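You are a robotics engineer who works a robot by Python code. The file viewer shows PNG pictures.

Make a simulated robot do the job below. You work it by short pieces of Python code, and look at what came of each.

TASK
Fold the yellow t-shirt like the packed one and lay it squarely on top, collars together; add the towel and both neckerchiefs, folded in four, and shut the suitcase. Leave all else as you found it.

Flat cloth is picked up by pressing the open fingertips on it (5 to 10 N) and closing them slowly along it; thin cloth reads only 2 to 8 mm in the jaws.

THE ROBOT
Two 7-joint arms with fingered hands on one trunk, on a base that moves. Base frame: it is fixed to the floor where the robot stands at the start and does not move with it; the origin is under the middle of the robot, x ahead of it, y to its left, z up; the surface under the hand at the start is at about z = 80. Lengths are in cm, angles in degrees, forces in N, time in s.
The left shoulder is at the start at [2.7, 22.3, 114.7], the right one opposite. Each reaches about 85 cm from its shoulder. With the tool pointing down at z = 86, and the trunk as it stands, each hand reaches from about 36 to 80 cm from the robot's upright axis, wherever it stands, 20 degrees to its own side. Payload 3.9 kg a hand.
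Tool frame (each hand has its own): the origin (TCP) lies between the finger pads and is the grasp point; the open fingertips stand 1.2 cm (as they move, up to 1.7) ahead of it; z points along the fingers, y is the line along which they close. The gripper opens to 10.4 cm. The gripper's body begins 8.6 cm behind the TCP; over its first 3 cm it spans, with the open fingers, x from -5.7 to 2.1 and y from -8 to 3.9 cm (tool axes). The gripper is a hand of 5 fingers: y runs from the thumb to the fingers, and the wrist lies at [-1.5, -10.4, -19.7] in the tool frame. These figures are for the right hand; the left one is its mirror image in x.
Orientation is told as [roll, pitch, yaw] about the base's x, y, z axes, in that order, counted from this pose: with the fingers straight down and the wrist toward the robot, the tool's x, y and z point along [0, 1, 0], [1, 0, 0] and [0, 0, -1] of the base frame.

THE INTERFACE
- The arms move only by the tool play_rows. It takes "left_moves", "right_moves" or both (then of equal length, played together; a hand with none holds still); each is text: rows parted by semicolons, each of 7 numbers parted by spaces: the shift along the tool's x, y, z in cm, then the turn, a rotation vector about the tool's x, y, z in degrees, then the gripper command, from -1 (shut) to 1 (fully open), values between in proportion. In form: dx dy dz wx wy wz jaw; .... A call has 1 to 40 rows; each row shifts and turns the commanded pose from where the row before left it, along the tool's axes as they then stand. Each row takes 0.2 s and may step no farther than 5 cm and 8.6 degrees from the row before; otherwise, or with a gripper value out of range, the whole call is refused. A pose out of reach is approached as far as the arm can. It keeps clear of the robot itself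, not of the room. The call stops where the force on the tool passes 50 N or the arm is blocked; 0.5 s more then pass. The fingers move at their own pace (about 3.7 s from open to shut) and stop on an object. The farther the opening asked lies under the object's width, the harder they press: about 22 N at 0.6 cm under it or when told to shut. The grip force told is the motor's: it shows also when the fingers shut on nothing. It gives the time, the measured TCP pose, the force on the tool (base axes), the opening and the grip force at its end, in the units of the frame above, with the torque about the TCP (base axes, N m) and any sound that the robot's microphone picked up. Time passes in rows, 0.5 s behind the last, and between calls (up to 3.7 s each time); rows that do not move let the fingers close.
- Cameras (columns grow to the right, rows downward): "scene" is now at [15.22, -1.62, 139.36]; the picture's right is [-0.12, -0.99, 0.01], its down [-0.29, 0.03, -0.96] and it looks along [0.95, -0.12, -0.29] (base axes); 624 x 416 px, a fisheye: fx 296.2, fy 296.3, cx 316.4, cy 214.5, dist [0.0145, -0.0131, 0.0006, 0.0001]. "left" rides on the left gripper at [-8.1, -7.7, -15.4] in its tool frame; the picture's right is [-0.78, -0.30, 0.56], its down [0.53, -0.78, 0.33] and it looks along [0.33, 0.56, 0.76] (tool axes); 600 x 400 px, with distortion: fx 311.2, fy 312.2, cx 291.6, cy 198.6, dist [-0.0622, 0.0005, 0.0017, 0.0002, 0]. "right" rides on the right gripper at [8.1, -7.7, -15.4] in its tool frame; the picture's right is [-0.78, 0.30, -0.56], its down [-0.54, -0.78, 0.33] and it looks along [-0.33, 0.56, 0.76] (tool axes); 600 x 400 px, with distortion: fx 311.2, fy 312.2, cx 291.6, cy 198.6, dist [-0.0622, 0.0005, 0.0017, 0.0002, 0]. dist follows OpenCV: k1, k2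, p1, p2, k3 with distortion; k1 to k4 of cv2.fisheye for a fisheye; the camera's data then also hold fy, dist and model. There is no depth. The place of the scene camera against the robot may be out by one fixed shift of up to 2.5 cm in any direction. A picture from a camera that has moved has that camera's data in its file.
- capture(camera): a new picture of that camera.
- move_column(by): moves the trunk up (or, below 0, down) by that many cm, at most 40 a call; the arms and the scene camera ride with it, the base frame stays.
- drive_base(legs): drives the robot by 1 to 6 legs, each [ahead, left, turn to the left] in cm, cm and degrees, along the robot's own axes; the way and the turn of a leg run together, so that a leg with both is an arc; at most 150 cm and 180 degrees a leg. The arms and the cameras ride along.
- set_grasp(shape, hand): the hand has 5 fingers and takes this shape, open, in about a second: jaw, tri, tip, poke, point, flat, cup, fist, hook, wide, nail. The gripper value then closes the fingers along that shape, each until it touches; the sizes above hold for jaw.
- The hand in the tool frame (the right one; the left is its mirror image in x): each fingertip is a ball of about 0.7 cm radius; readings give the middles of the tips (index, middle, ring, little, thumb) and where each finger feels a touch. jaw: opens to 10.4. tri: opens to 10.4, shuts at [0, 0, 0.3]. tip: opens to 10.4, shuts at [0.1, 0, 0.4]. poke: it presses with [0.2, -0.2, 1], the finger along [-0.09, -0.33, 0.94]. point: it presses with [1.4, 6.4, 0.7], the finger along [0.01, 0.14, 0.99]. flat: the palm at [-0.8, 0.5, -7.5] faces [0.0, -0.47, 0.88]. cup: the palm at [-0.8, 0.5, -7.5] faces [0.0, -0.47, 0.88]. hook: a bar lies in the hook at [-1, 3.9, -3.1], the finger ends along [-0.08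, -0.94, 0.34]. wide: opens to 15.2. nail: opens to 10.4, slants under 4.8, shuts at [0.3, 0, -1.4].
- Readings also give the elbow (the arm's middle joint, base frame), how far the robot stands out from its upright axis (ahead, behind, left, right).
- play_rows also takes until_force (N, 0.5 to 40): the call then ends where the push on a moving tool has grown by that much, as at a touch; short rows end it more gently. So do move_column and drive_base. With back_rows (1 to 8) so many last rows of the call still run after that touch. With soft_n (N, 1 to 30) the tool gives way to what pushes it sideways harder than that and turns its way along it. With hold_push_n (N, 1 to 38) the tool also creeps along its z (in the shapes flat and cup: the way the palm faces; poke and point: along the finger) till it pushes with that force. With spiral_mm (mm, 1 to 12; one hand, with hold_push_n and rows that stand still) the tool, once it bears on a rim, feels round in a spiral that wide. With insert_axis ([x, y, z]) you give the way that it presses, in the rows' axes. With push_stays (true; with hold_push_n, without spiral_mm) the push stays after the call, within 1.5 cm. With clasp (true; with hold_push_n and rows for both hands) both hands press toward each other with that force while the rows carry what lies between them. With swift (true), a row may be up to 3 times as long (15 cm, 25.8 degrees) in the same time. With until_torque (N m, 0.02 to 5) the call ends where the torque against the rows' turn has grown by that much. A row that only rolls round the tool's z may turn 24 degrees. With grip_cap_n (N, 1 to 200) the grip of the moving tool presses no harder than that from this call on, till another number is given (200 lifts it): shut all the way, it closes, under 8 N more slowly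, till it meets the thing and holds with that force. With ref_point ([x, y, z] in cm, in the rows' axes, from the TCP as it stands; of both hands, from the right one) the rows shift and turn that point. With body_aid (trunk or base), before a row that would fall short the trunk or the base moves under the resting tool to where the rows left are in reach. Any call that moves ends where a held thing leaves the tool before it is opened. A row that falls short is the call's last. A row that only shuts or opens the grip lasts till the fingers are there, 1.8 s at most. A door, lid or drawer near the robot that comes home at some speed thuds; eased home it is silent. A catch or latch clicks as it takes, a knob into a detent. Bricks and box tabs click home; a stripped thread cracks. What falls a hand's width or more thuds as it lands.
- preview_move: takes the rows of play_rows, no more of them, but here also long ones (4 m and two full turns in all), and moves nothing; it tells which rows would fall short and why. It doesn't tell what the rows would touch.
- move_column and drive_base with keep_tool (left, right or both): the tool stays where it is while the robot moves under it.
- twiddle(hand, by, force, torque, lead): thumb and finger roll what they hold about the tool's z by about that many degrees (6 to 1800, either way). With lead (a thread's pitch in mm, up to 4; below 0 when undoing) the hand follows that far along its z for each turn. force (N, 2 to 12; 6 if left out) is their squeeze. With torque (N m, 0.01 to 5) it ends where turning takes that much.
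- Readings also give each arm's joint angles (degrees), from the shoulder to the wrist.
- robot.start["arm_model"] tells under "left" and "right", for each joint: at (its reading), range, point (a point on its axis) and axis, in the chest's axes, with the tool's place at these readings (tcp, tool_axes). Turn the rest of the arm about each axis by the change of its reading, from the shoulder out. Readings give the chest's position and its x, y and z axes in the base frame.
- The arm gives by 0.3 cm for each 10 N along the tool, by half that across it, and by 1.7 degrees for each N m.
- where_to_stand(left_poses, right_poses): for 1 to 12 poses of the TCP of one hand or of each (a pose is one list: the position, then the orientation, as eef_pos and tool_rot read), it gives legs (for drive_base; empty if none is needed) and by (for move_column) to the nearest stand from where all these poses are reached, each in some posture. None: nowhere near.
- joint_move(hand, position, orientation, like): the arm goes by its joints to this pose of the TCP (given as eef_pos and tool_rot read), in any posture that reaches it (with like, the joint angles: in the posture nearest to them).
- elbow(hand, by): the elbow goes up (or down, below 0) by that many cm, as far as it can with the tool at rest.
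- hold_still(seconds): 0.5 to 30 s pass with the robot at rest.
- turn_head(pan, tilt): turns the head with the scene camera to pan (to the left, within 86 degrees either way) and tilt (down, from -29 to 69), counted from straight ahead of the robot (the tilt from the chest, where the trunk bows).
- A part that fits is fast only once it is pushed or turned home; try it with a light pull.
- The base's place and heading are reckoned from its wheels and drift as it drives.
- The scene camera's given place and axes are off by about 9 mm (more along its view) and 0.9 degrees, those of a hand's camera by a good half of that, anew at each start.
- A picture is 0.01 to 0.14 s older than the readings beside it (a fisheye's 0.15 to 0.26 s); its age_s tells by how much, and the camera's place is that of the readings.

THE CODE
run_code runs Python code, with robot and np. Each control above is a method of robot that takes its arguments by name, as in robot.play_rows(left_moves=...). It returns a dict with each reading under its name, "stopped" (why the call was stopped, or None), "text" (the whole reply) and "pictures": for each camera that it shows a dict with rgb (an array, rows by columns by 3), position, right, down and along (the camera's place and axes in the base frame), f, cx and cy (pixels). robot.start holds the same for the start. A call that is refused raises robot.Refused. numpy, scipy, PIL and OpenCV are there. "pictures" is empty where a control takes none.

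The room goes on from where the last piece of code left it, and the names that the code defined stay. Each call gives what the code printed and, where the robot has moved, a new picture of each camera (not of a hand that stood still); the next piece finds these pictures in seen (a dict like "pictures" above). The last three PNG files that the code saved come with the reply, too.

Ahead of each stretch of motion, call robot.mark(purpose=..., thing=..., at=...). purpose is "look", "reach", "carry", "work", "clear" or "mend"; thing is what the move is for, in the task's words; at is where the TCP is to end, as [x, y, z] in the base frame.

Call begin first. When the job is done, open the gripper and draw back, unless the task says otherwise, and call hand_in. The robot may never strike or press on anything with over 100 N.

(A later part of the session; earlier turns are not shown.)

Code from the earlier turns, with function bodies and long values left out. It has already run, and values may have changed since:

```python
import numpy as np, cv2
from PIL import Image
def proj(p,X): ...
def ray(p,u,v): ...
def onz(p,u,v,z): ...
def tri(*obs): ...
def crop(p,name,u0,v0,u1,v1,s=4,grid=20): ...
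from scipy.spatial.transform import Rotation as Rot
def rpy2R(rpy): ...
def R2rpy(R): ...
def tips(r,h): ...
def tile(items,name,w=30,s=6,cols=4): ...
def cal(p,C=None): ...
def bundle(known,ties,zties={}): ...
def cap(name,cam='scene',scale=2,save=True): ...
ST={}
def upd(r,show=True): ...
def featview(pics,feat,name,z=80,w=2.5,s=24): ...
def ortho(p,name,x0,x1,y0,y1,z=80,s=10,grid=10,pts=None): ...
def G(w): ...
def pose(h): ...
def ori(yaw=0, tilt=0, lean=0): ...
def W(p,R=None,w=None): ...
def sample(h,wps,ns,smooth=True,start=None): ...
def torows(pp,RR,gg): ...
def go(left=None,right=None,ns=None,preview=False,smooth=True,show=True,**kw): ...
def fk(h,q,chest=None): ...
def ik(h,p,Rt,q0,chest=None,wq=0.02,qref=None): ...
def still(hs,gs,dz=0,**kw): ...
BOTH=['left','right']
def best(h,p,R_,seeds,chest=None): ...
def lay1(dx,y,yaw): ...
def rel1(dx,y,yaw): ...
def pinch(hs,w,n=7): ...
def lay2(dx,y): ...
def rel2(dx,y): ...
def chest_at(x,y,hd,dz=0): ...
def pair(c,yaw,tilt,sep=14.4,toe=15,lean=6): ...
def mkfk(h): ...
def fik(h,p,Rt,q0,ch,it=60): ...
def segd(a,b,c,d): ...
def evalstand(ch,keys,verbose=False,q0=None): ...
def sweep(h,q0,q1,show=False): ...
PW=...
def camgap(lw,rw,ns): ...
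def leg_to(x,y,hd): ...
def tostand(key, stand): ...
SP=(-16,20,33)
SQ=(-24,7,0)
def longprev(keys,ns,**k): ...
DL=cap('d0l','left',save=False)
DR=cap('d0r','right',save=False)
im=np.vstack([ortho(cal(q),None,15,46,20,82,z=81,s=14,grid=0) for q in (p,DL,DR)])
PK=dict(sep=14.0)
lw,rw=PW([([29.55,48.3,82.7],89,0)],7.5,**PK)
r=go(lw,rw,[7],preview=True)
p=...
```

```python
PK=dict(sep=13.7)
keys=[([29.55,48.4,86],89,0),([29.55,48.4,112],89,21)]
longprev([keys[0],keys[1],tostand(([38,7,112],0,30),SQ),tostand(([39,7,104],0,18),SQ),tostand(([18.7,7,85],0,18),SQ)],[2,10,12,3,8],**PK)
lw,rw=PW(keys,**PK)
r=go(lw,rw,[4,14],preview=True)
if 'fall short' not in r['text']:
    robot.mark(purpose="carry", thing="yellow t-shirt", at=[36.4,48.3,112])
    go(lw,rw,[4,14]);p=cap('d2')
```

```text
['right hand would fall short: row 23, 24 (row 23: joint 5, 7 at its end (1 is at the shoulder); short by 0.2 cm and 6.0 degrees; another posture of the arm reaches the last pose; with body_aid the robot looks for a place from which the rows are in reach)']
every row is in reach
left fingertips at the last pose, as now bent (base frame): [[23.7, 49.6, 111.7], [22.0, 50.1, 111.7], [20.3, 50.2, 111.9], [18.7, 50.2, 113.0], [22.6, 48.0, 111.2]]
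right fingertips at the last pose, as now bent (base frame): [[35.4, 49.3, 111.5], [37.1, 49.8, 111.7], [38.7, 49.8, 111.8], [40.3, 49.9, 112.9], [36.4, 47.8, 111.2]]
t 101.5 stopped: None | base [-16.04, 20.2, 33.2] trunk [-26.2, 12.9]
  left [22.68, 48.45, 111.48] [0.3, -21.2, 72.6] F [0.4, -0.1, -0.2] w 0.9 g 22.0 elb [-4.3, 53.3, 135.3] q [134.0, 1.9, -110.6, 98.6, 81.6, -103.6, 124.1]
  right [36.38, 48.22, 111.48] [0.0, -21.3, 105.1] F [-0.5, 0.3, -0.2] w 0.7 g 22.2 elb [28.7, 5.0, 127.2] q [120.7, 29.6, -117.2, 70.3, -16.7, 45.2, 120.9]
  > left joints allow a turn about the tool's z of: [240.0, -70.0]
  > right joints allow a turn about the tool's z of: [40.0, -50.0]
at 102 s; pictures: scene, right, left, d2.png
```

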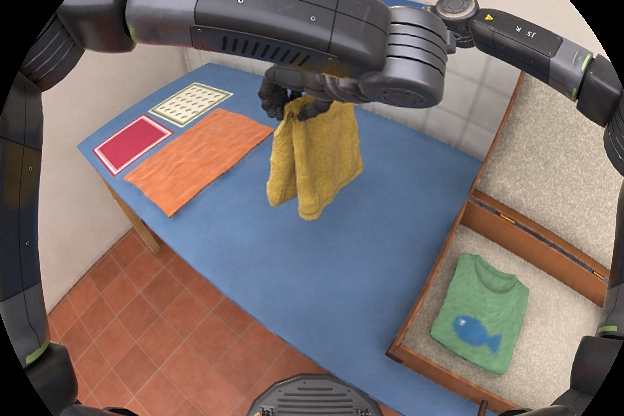

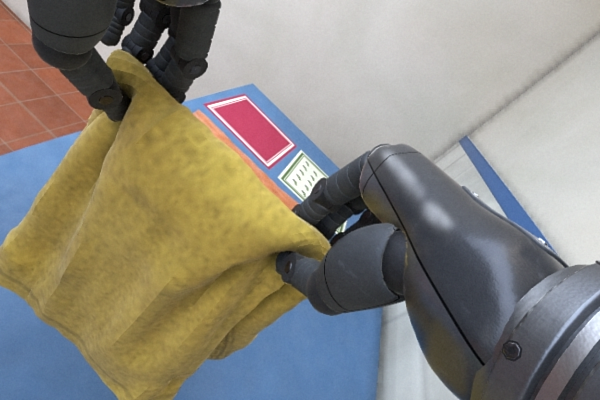

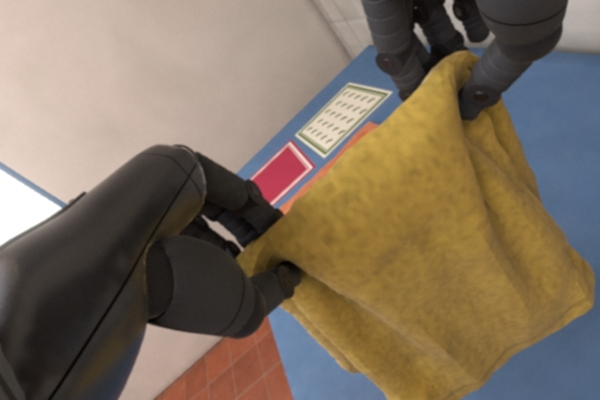

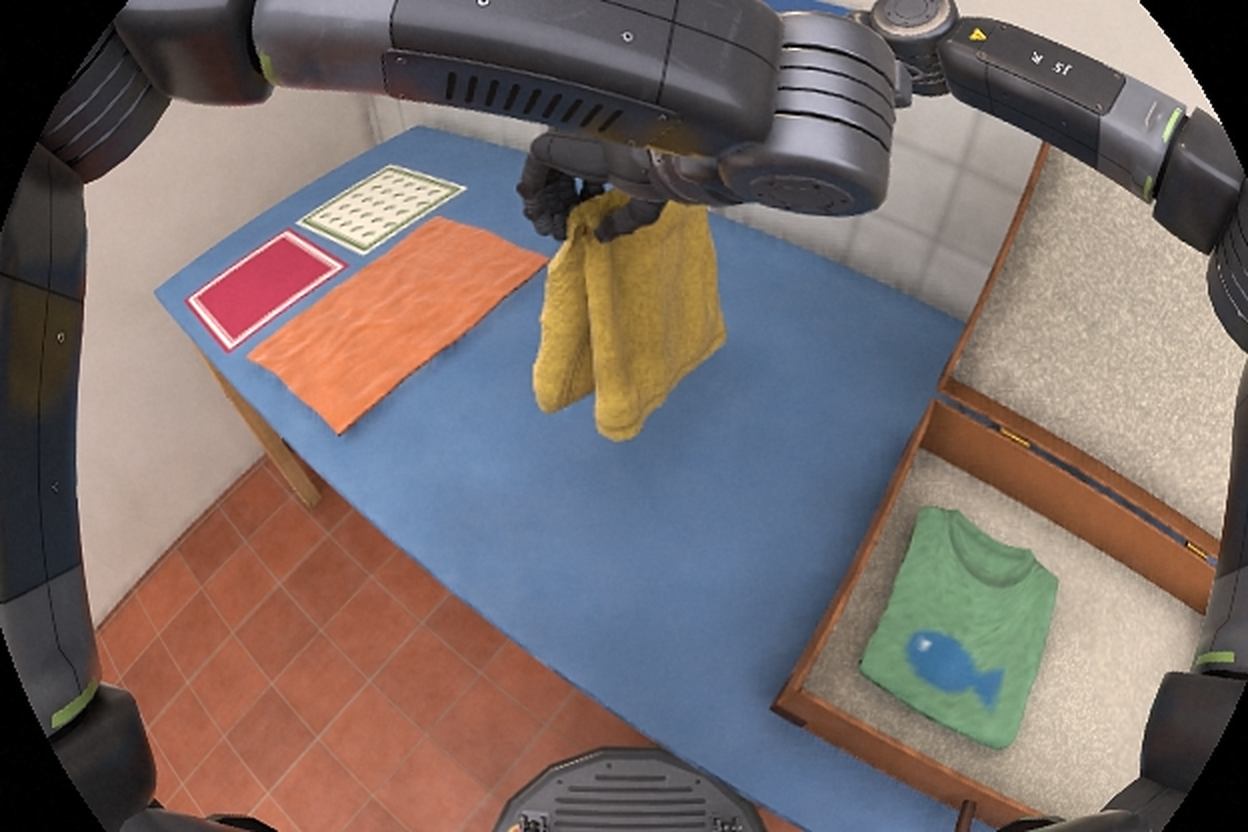

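```python
for xq in (34,38):
  for z in (112,):
    for tm,te in ((30,30),(35,35),(35,25),(42,35),(42,42)):
        k1=tostand(([xq,7,z],0,te),SQ);km=([(29.55+k1[0][0])/2,(48.4+k1[0][1])/2,z],(89+k1[1])/2,tm)
        print(xq,z,tm,te,end=' ')
        longprev([km,k1,tostand(([39,7,104],0,20),SQ),tostand(([18.7,7,85],0,18),SQ)],[7,7,5,16],**PK)
```

```text
34 112 30 30 ['every row is in reach']
34 112 35 35 ['every row is in reach']
34 112 35 25 ['every row is in reach']
34 112 42 35 ['every row is in reach']
34 112 42 42 ['every row is in reach']
38 112 30 30 ['every row is in reach']
38 112 35 35 ['every row is in reach']
38 112 35 25 ['every row is in reach']
38 112 42 35 ['every row is in reach']
38 112 42 42 ['every row is in reach']
at 102 s; pictures: scene
```

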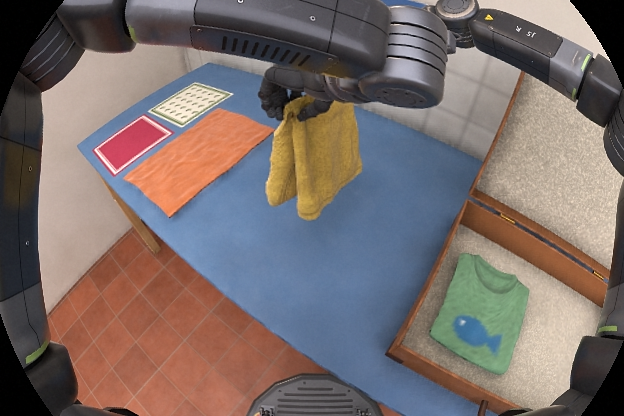

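```python
k0=([29.55,48.4,112],89,21);k1=tostand(([36,7,113.5],0,28),SQ)
keys=[]
for s,tl in ((.25,30),(.5,35),(.75,33),(1,28)):
    keys.append((list(np.array(k0[0])*(1-s)+np.array(k1[0])*s),k0[1]*(1-s)+k1[1]*s,tl))
lw,rw=PW(keys,**PK);ns=[5,4,4,5]
r=go(lw,rw,ns,preview=True);print(camgap(lw,rw,ns))
if 'fall short' not in r['text']:
    robot.mark(purpose="carry", thing="yellow t-shirt", at=[36,0.2,113.5])
    r=go(lw,rw,ns)
    if not r['stopped']:
        upd(robot.drive_base(legs=[leg_to(*SQ)]));p=cap('d3')
```

```text
every row is in reach
left fingertips at the last pose, as now bent (base frame): [[31.8, 58.7, 113.8], [31.3, 60.3, 113.9], [30.2, 61.7, 114.1], [29.3, 63.0, 115.2], [30.0, 58.6, 113.2]]
right fingertips at the last pose, as now bent (base frame): [[38.4, 48.7, 113.7], [39.5, 47.6, 113.8], [40.4, 46.2, 113.8], [41.1, 44.8, 115.0], [37.6, 47.1, 113.1]]
[5.2 5.3 5.3 5.3 5.3 5.3 5.3 5.3 5.3 5.3 5.3 5.3 5.3 5.3 5.3 5.3 5.3 5.3
 5.3]
t 107.1 stopped: None | base [-16.04, 20.2, 33.2] trunk [-26.2, 12.9]
  left [30.44, 58.83, 113.55] [2.3, -28.8, 16.3] F [0.1, -0.7, -0.4] w 0.88 g 22.3 elb [-15.2, 65.0, 133.0] q [134.8, 30.2, -123.5, 103.5, 51.8, -41.4, 84.2]
  right [37.83, 47.39, 113.42] [-2.1, -28.4, 50.1] F [-0.4, 0.6, 0.1] w 0.59 g 22.2 elb [18.6, 6.9, 140.3] q [149.8, 15.1, -146.8, 103.2, 46.5, -24.9, 109.9]
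  > left joints allow a turn about the tool's z of: [20.0, -150.0]
  > right joints allow a turn about the tool's z of: [160.0, -20.0]
t 109.7 stopped: None | base [-24.15, 6.42, -0.3] trunk [-26.3, 12.8]
  left [36.09, 13.05, 113.61] [2.3, -28.8, -17.5] F [-0.2, -1.2, -0.4] w 0.88 g 21.6 elb [1.6, 43.7, 133.1] q [134.8, 30.2, -123.5, 103.6, 51.7, -41.4, 84.3]
  right [35.91, -0.62, 113.52] [-2.1, -28.5, 16.3] F [0.2, 0.7, 0.6] w 0.59 g 21.7 elb [-2.6, -23.5, 140.3] q [149.9, 15.2, -146.8, 103.2, 46.5, -24.8, 109.8]
at 110 s; pictures: scene, right, left, d3.png
```

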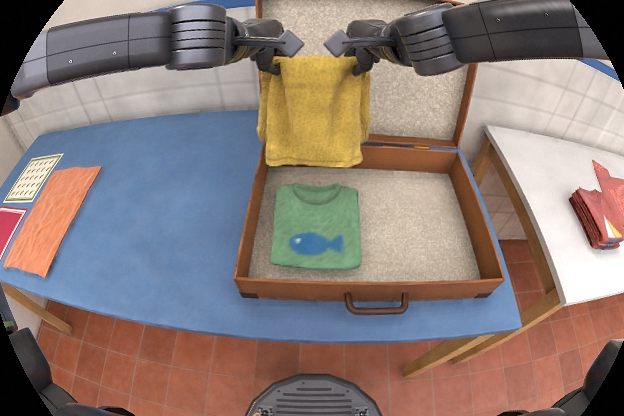

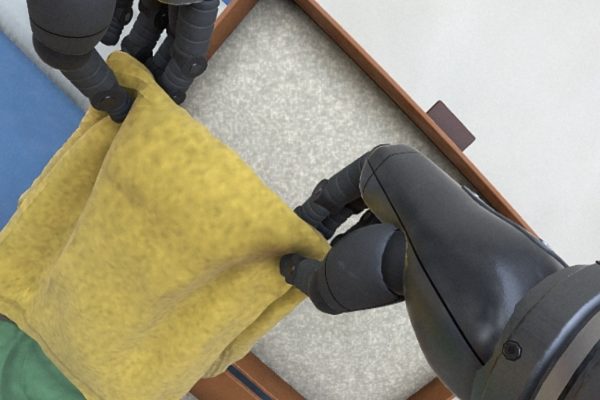

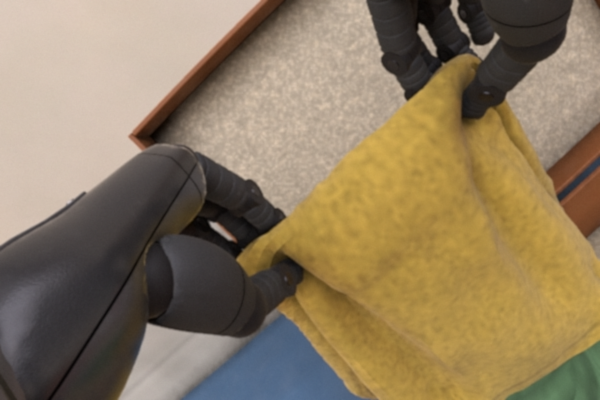

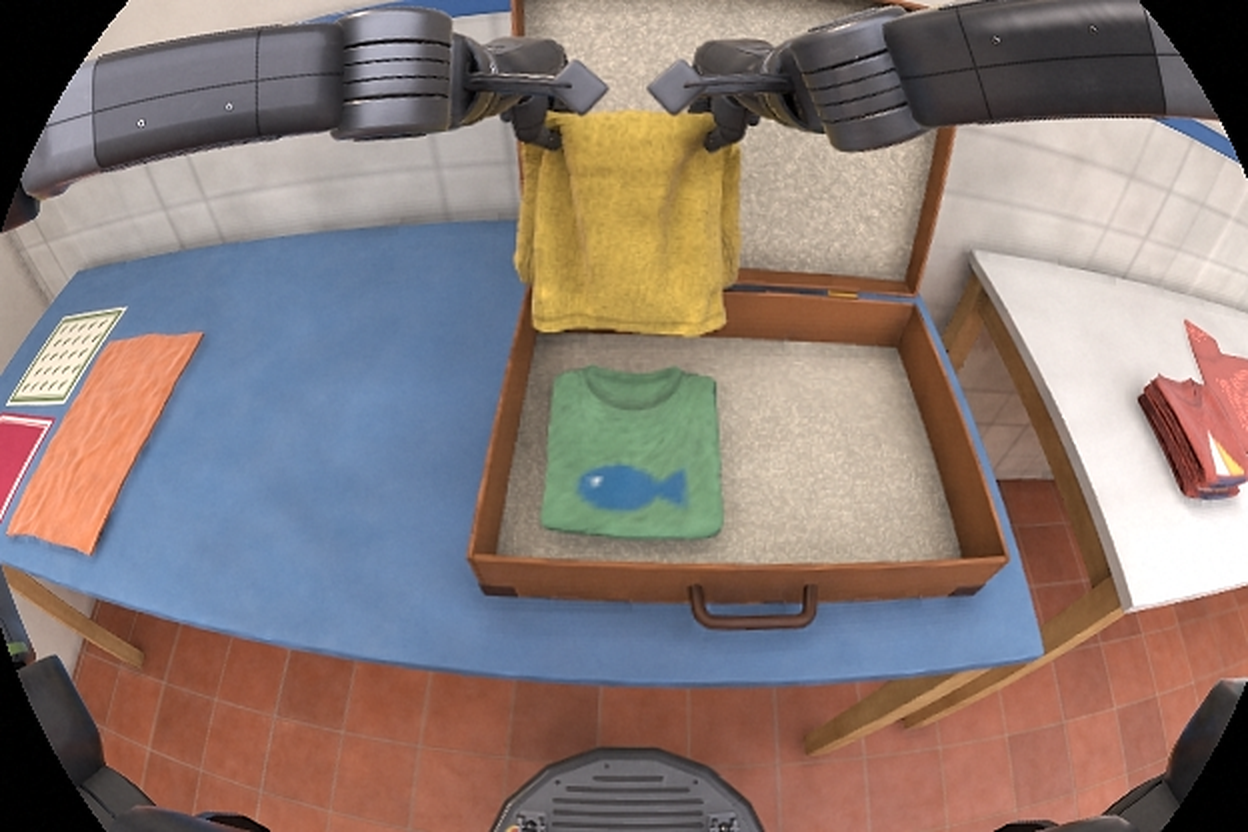

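```python
DL=cap('d3l','left',save=False);DR=cap('d3r','right',save=False)
ortho(cal(p),'o1',5,50,-12,25,z=81.5,s=22,grid=5)
crop(p,'c1',245,40,385,180,s=7,grid=20)
for X in ([36,6.2,92],[33,6.2,92],[33,6.2,94]): print(X,proj(cal(p),X),proj(cal(DR),X),proj(cal(DL),X))
print('rim',onz(cal(p),234,278,88),onz(cal(p),504,279,88),onz(cal(p),458,151,88))
print('foot',onz(cal(p),241,297,80),onz(cal(p),488,296,80))
print('inner',onz(cal(p),269,166,80.3),onz(cal(p),449,174,80.3))
```

```text
[36, 6.2, 92] [[314.63 159.44]] [[ 80.38 340.88]] [[508.45 354.23]]
[33, 6.2, 92] [[314.64 168.76]] [[ 53.36 367.58]] [[538.04 382.72]]
[33, 6.2, 94] [[314.64 161.73]] [[ 60.55 357.92]] [[530.91 372.99]]
rim [ 9.45 20.63 88.  ] [  7.56 -31.28  88.  ] [ 45.81 -32.89  88.  ]
foot [ 9.04 21.04 80.  ] [  7.35 -31.78  80.  ]
inner [46.77 18.71 80.3 ] [ 44.58 -32.3   80.3 ]
at 112 s; pictures: o1.png, c1.png
```

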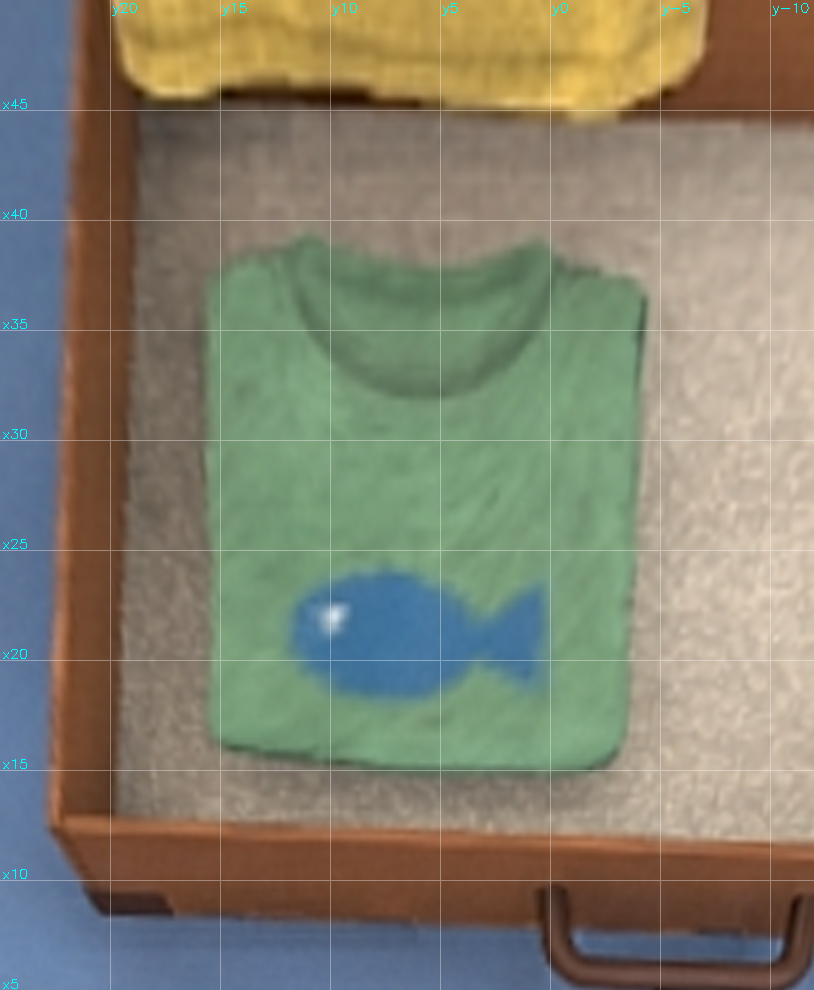

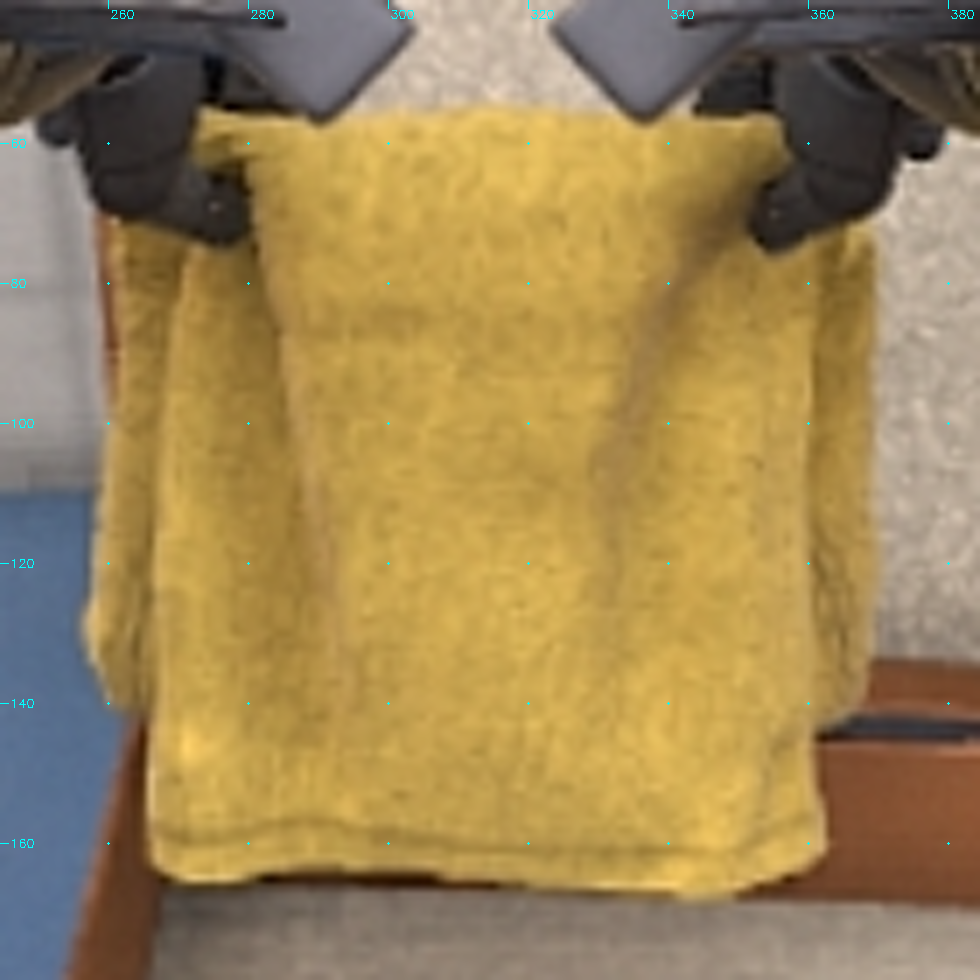

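```python
def onx(p,u,v,x):
    d=ray(p,u,v);o=np.array(p['position']);return o+d*(x-o[0])/d[0]
for x in (36,38.5):
    print(x,[onx(cal(p),u,v,x) for u,v in ((257,128),(262,141),(369,125),(366,141),(260,80),(369,80))])
for x in (32.5,34):
    print(x,[onx(cal(p),u,v,x) for u,v in ((266,162),(362,161),(310,164.5),(266,120),(360,110))])
def side(q,name,x):
    ys=22-np.arange(32*16)/16;zs=118-np.arange(30*16)/16;Y,Z=np.meshgrid(ys,zs)
    uv=proj(cal(q),np.stack([np.full_like(Y,x),Y,Z],-1)).astype(np.float32)
    im=cv2.remap(q['rgb'],uv[...,0],uv[...,1],cv2.INTER_CUBIC)
    for y in range(-10,22,5): im[::3,min((22-y)*16,511)]=255
    for z in range(90,118,5): im[(118-z)*16,::3]=255
    return im
Image.fromarray(np.vstack([np.hstack([side(q,None,x) for q in (p,DL,DR)]) for x in (33,37.5)])).save('t1.png')
```

```text
36 [array([ 36.  ,  17.81, 100.69]), array([36.  , 17.18, 97.31]), array([ 36.  ,  -4.64, 101.41]), array([36.  , -4.51, 97.31]), array([ 36.  ,  15.98, 111.44]), array([ 36.  ,  -3.5 , 111.45])]
38.5 [array([38.5 , 18.4 , 98.94]), array([38.5 , 17.74, 95.39]), array([38.5 , -5.19, 99.7 ]), array([38.5 , -5.05, 95.38]), array([ 38.5 ,  16.48, 110.23]), array([ 38.5 ,  -4.  , 110.24])]
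32.5 [array([32.5 , 16.24, 94.5 ]), array([32.5 , -3.54, 94.77]), array([32.5 ,  7.16, 93.68]), array([ 32.5 ,  15.08, 104.89]), array([ 32.5 ,  -1.85, 107.04])]
34 [array([34.  , 16.57, 93.16]), array([34.  , -3.86, 93.44]), array([34.  ,  7.19, 92.32]), array([ 34.  ,  15.37, 103.89]), array([ 34.  ,  -2.11, 106.12])]
at 112 s; pictures: t1.png
```

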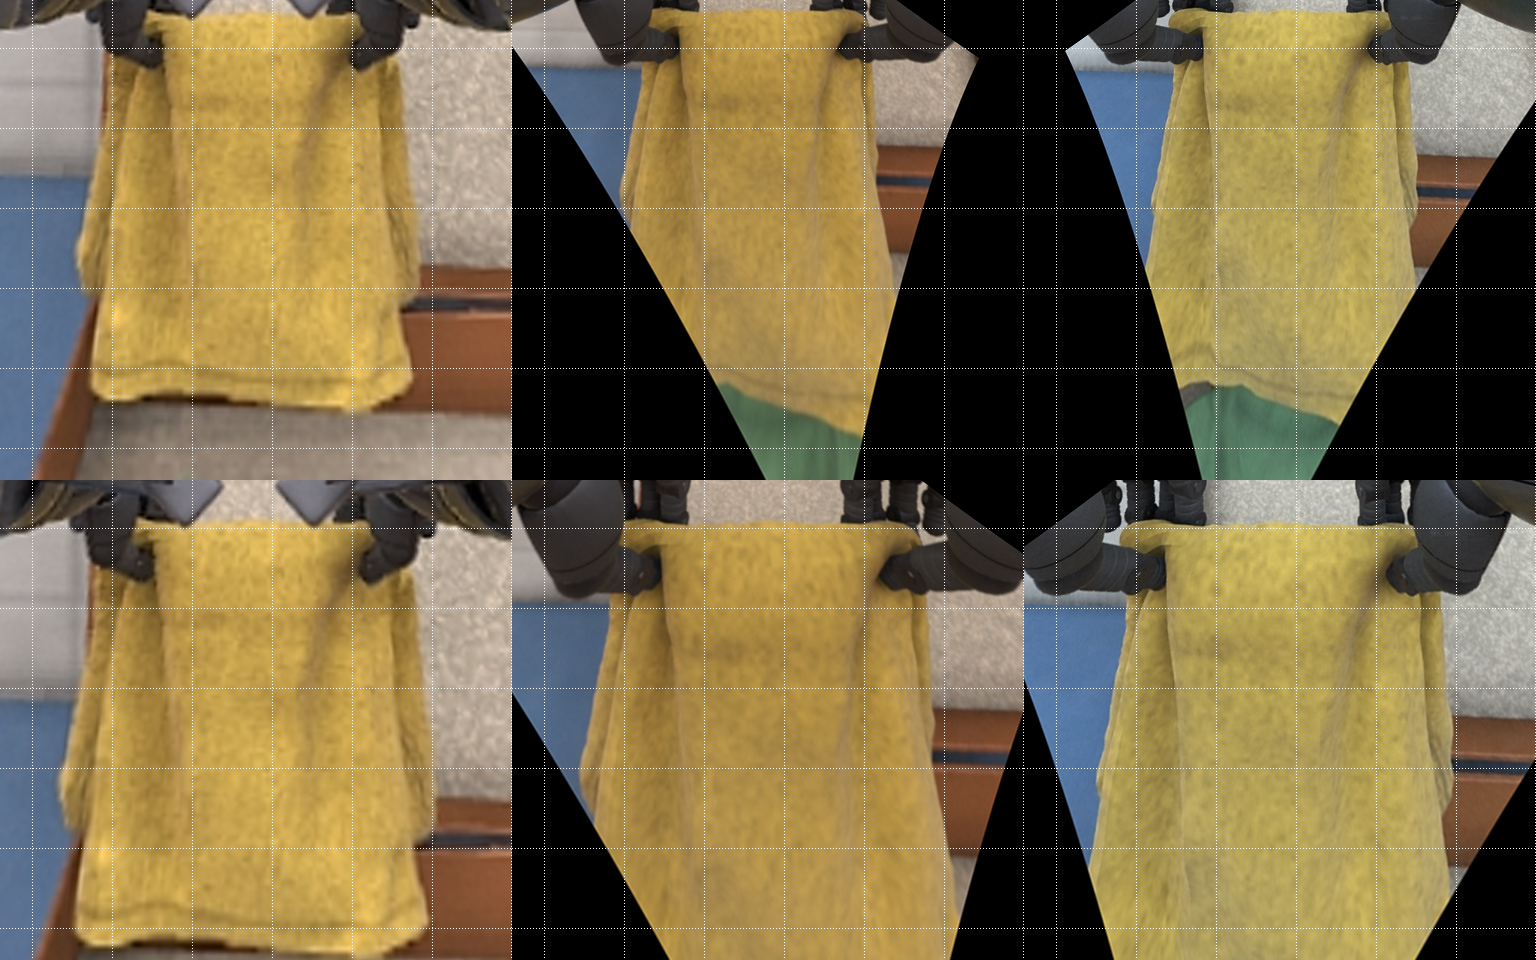

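```python
keys=[([39.8,5.5,107],-1.5,28),([40.2,5.45,103.3],-1.5,28),([33,5.6,99.5],-1.5,30),([25,5.8,92.5],-1.5,27),([20.8,5.95,87.6],-1.5,21),([19.2,6,85.2],-1.5,18)]
lw,rw=PW(keys,**PK);ns=[5,4,5,6,5,4]
r=go(lw,rw,ns,preview=True)
if 'fall short' not in r['text']:
    robot.mark(purpose="carry", thing="yellow t-shirt", at=[19.2,-0.8,85.2])
    go(lw,rw,ns);p=cap('e0');ortho(cal(p),'o1',5,50,-12,25,z=83,s=22,grid=5)
```

```text
every row is in reach
left fingertips at the last pose, as now bent (base frame): [[20.5, 11.8, 85.3], [20.9, 13.5, 85.3], [21.0, 15.2, 85.3], [21.2, 16.8, 86.5], [18.9, 12.7, 84.9]]
right fingertips at the last pose, as now bent (base frame): [[20.1, 0.0, 85.2], [20.6, -1.5, 85.3], [20.4, -3.3, 85.4], [20.5, -4.8, 86.5], [18.7, -1.1, 84.9]]
t 117.9 stopped: None | base [-24.16, 6.42, -0.3] trunk [-26.3, 12.8]
  left [19.43, 12.74, 85.23] [-1.1, -19.0, -17.1] F [0.0, -0.4, 0.9] w 0.86 g 21.6 elb [6.7, 46.2, 114.4] q [95.4, 35.4, -124.0, 129.5, 7.4, -68.9, 108.9]
  right [19.03, -0.81, 85.16] [1.0, -18.8, 14.4] F [0.6, 0.4, 0.9] w 0.59 g 22.2 elb [6.0, -33.5, 114.3] q [95.2, 35.0, -124.2, 130.1, 7.8, -71.0, 109.9]
  > left joints allow a turn about the tool's z of: [340.0, -90.0]
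  > right joints allow a turn about the tool's z of: [80.0, -350.0]
at 118 s; pictures: scene, right, left, e0.png, o1.png
```

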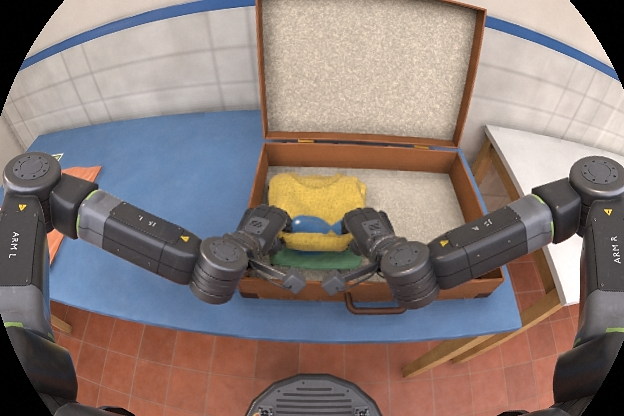

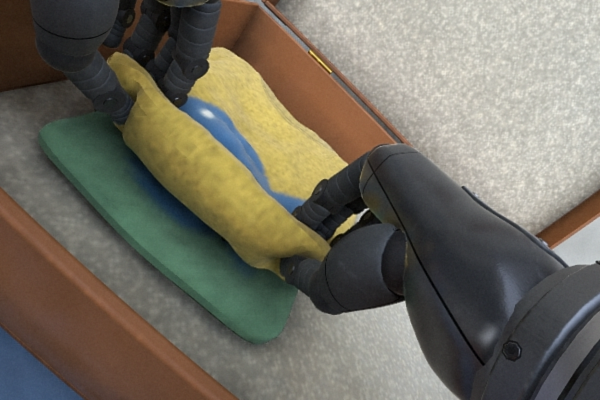

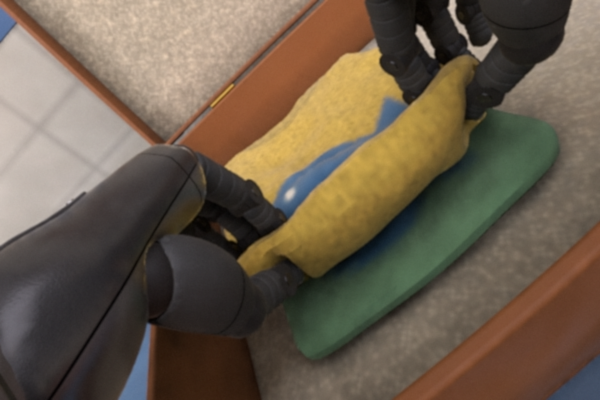

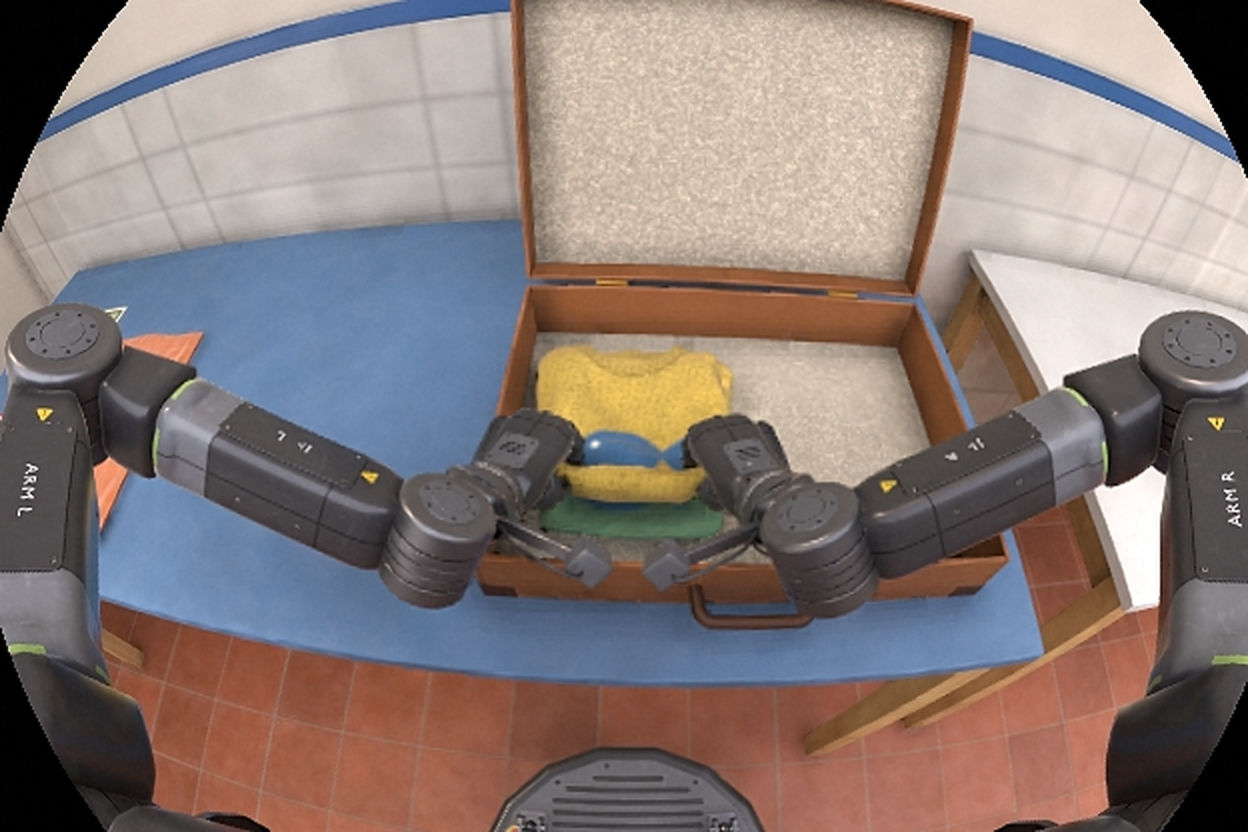

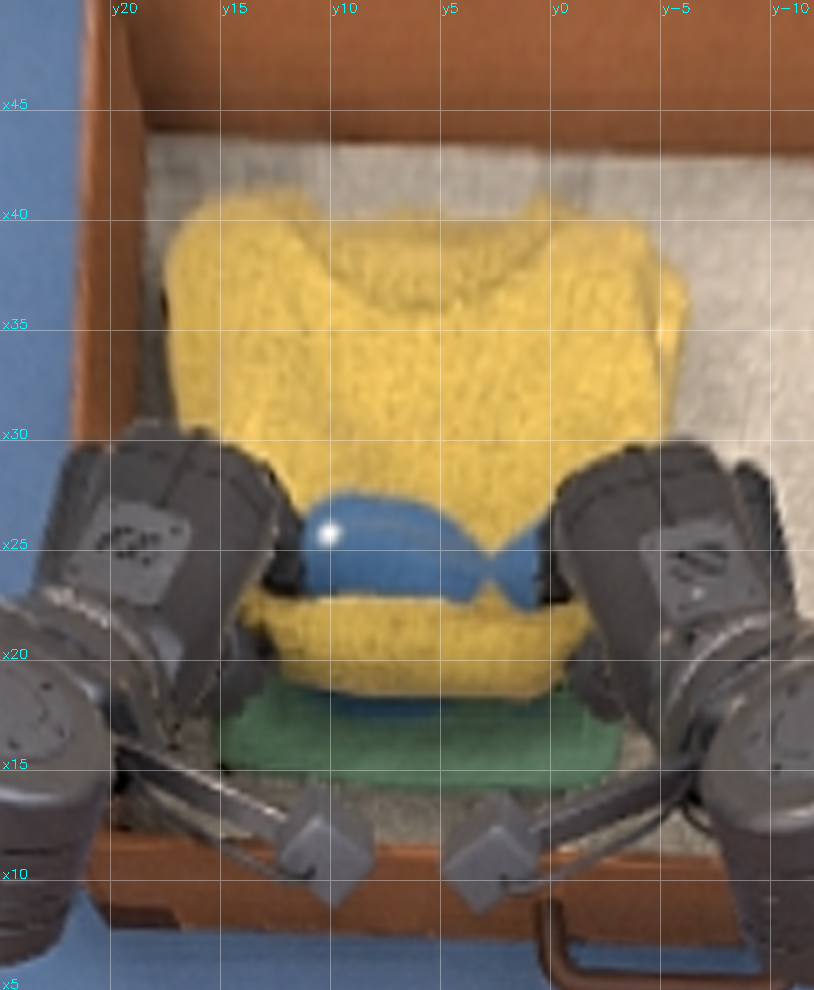

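```python
EL=cap('e0l','left',save=False);ER=cap('e0r','right',save=False)
e=proj(cal(p),[25.8,10.05,83])[0]
print('eye',tri((cal(p),*e),(cal(ER),206,113),(cal(EL),290,194)))
crop(p,'c1',255,160,380,275,s=9,grid=10)
crop(ER,'c2',160,30,380,200,s=5,grid=20)
crop(EL,'c3',200,30,420,200,s=5,grid=20)
```

```text
eye (array([23.78,  9.76, 85.76]), [array([ 0.4, -0.1]), array([-0.6, -1.4]), array([0.7, 0.6])])
at 118 s; pictures: c1.png, c2.png, c3.png
```

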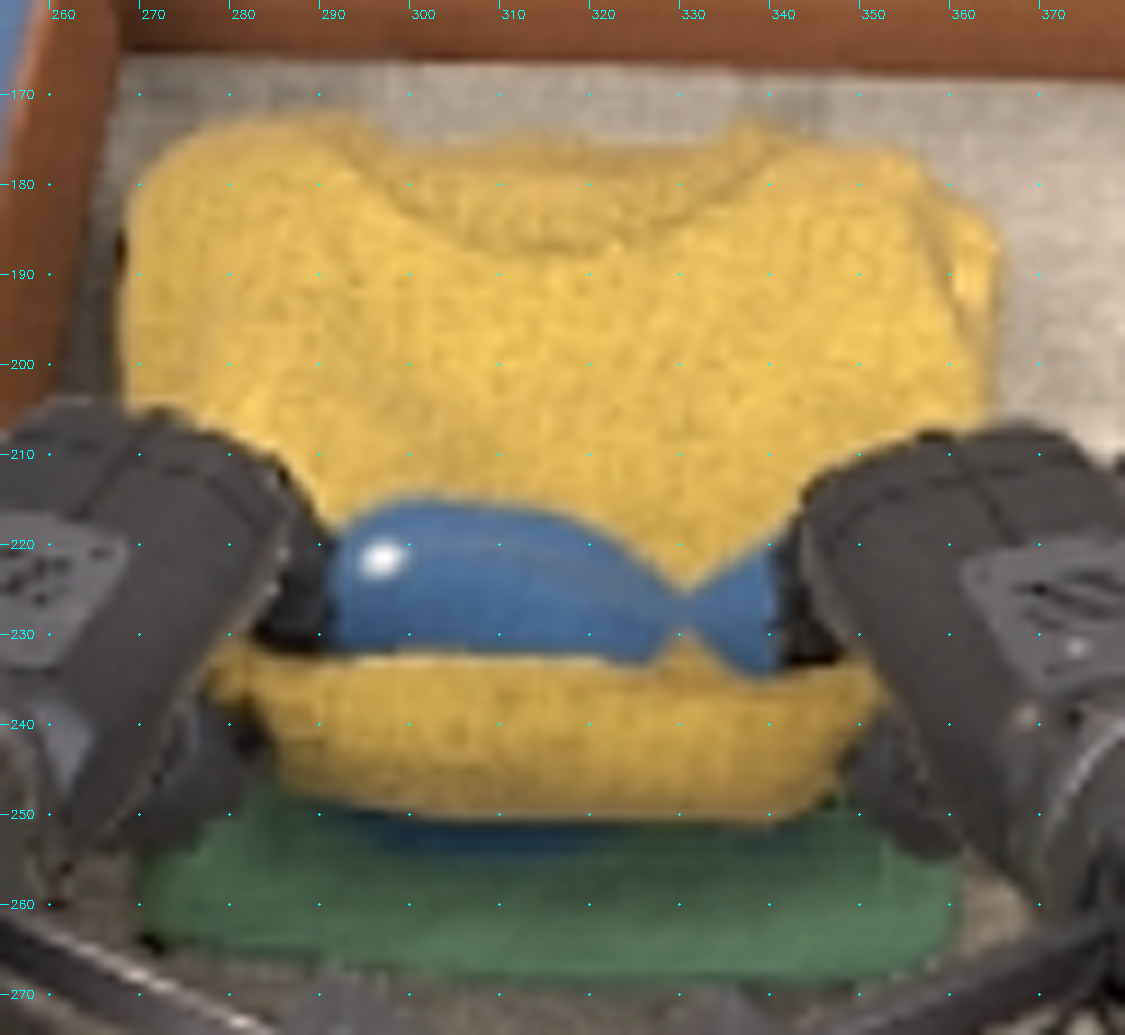

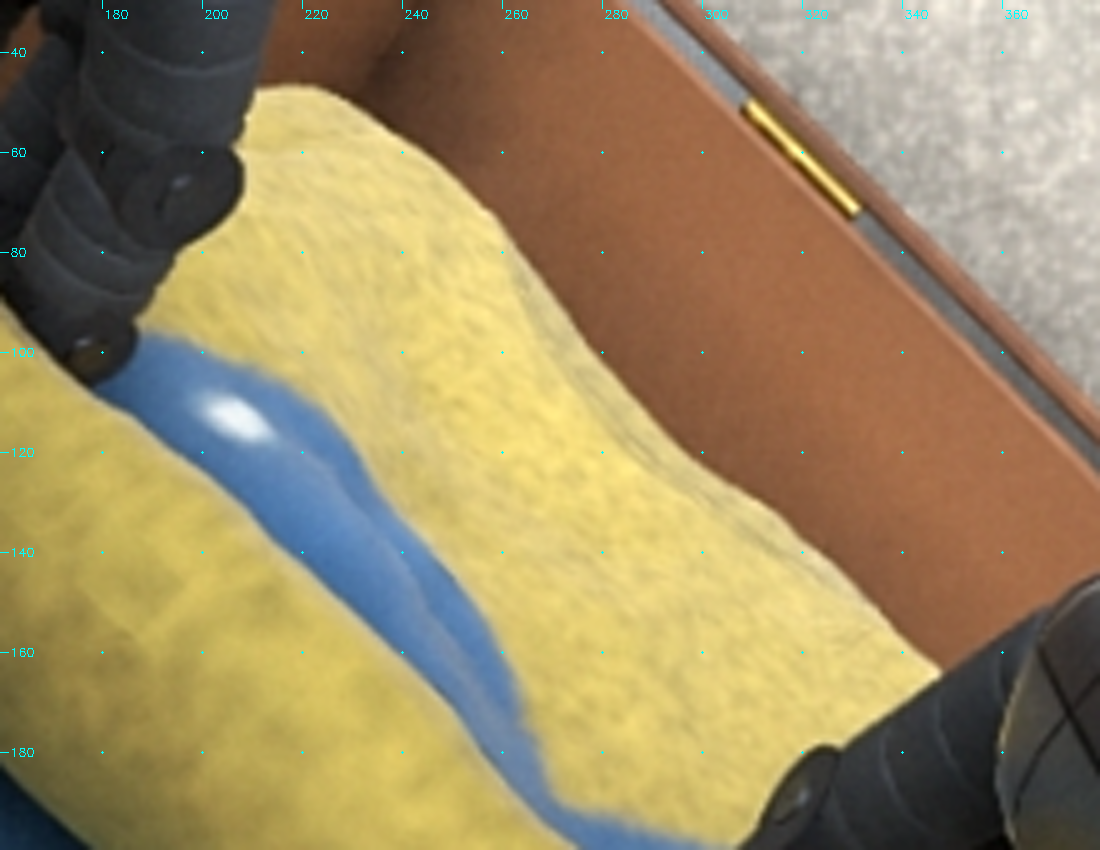

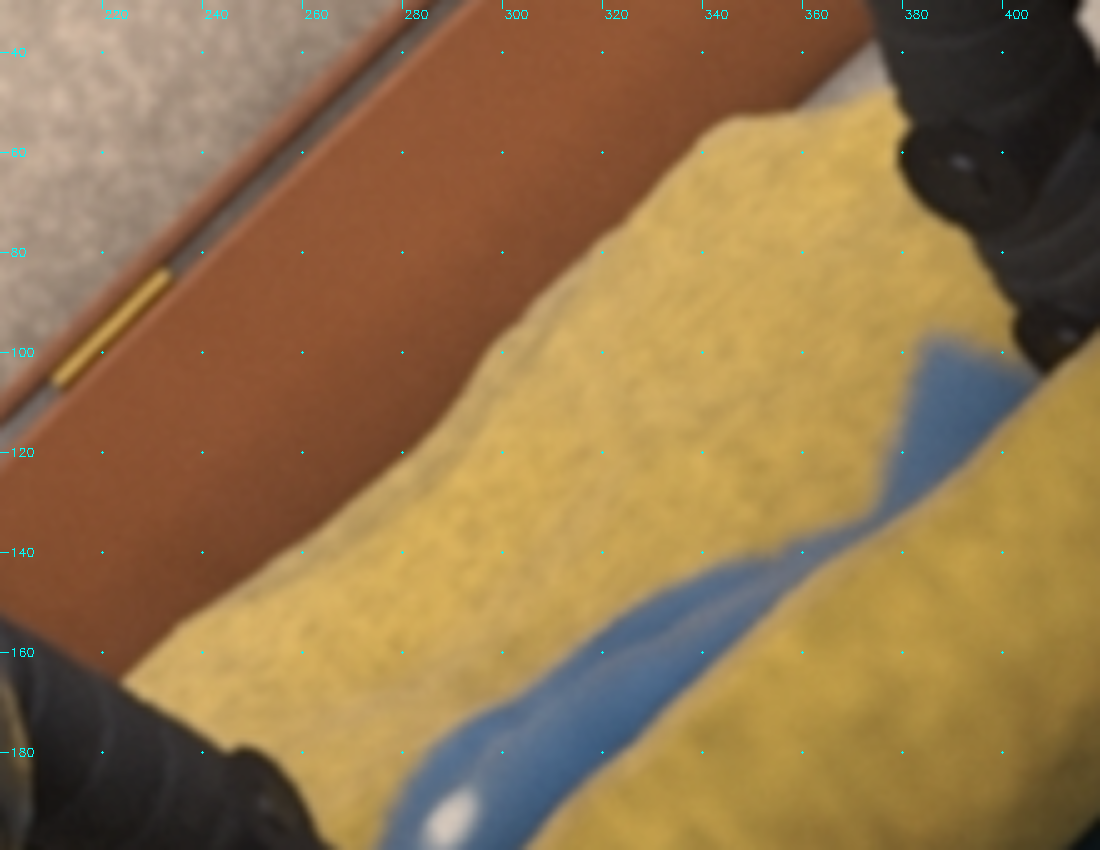

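```python
keys=[([17.5,6.05,85.2],-1.5,16),([17.5,6.05,85.2],-1.5,15),([17.2,6.05,89.5],-1.5,15),([21,6.05,98],-1.5,15)]
lw,rw=PW(keys,[None,3.4,3.8,5],**PK);ns=[4,6,4,5]
lw[-1]=W([22,21,100],ori(-8,12),5);rw[-1]=W([22,-9,100],ori(8,12),5)
r=go(lw,rw,ns,preview=True)
if 'fall short' not in r['text']:
    go(lw[:1],rw[:1],ns[:1],until_force=8)
    robot.mark(purpose="clear", thing="yellow t-shirt", at=[22,-9,100])
    go(lw[1:],rw[1:],ns[1:]);p=cap('e1');ortho(cal(p),'o1',5,50,-12,25,z=84,s=22,grid=5)
```

```text
every row is in reach
left fingertips at the last pose, as now bent (base frame): [[23.2, 20.2, 99.8], [23.4, 22.0, 99.9], [23.2, 23.6, 100.0], [23.2, 25.2, 101.3], [21.5, 20.8, 99.8]]
right fingertips at the last pose, as now bent (base frame): [[23.1, -8.3, 99.9], [23.4, -9.9, 100.0], [23.0, -11.7, 100.2], [23.0, -13.1, 101.4], [21.5, -9.2, 99.8]]
t 119.4 stopped: None | base [-24.16, 6.42, -0.3] trunk [-26.3, 12.8]
  left [17.62, 12.99, 85.18] [-1.4, -17.1, -17.1] F [0.4, -1.1, 0.4] w 0.86 g 21.9 elb [6.5, 46.5, 114.4] q [95.3, 36.0, -123.9, 132.2, 9.0, -70.4, 108.4]
  right [17.3, -0.77, 85.21] [1.5, -17.3, 14.3] F [0.8, 1.1, 0.6] w 0.59 g 22.5 elb [5.9, -33.7, 114.2] q [94.9, 35.4, -123.7, 132.7, 9.1, -72.7, 109.7]
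  > left joints allow a turn about the tool's z of: [350.0, -80.0]
  > right joints allow a turn about the tool's z of: [80.0, -350.0]
t 122.9 stopped: None | base [-24.16, 6.42, -0.3] trunk [-26.3, 12.8]
  left [22.04, 20.98, 99.99] [-0.3, -11.7, -8.2] F [-0.5, -0.2, 0.3] w 4.91 g 0.1 elb [-0.8, 52.6, 124.6] q [122.2, 50.0, -116.9, 131.4, 50.2, -63.7, 87.2]
  right [21.92, -9.06, 100.04] [0.0, -11.5, 7.8] F [-0.1, 0.0, 0.4] w 4.88 g 0.0 elb [-2.0, -40.2, 124.4] q [122.1, 50.7, -116.7, 130.9, 50.8, -62.8, 85.1]
  > left joints allow a turn about the tool's z of: [40.0, -100.0]
  > right joints allow a turn about the tool's z of: [100.0, -40.0]
at 123 s; pictures: scene, right, left, e1.png, o1.png
```

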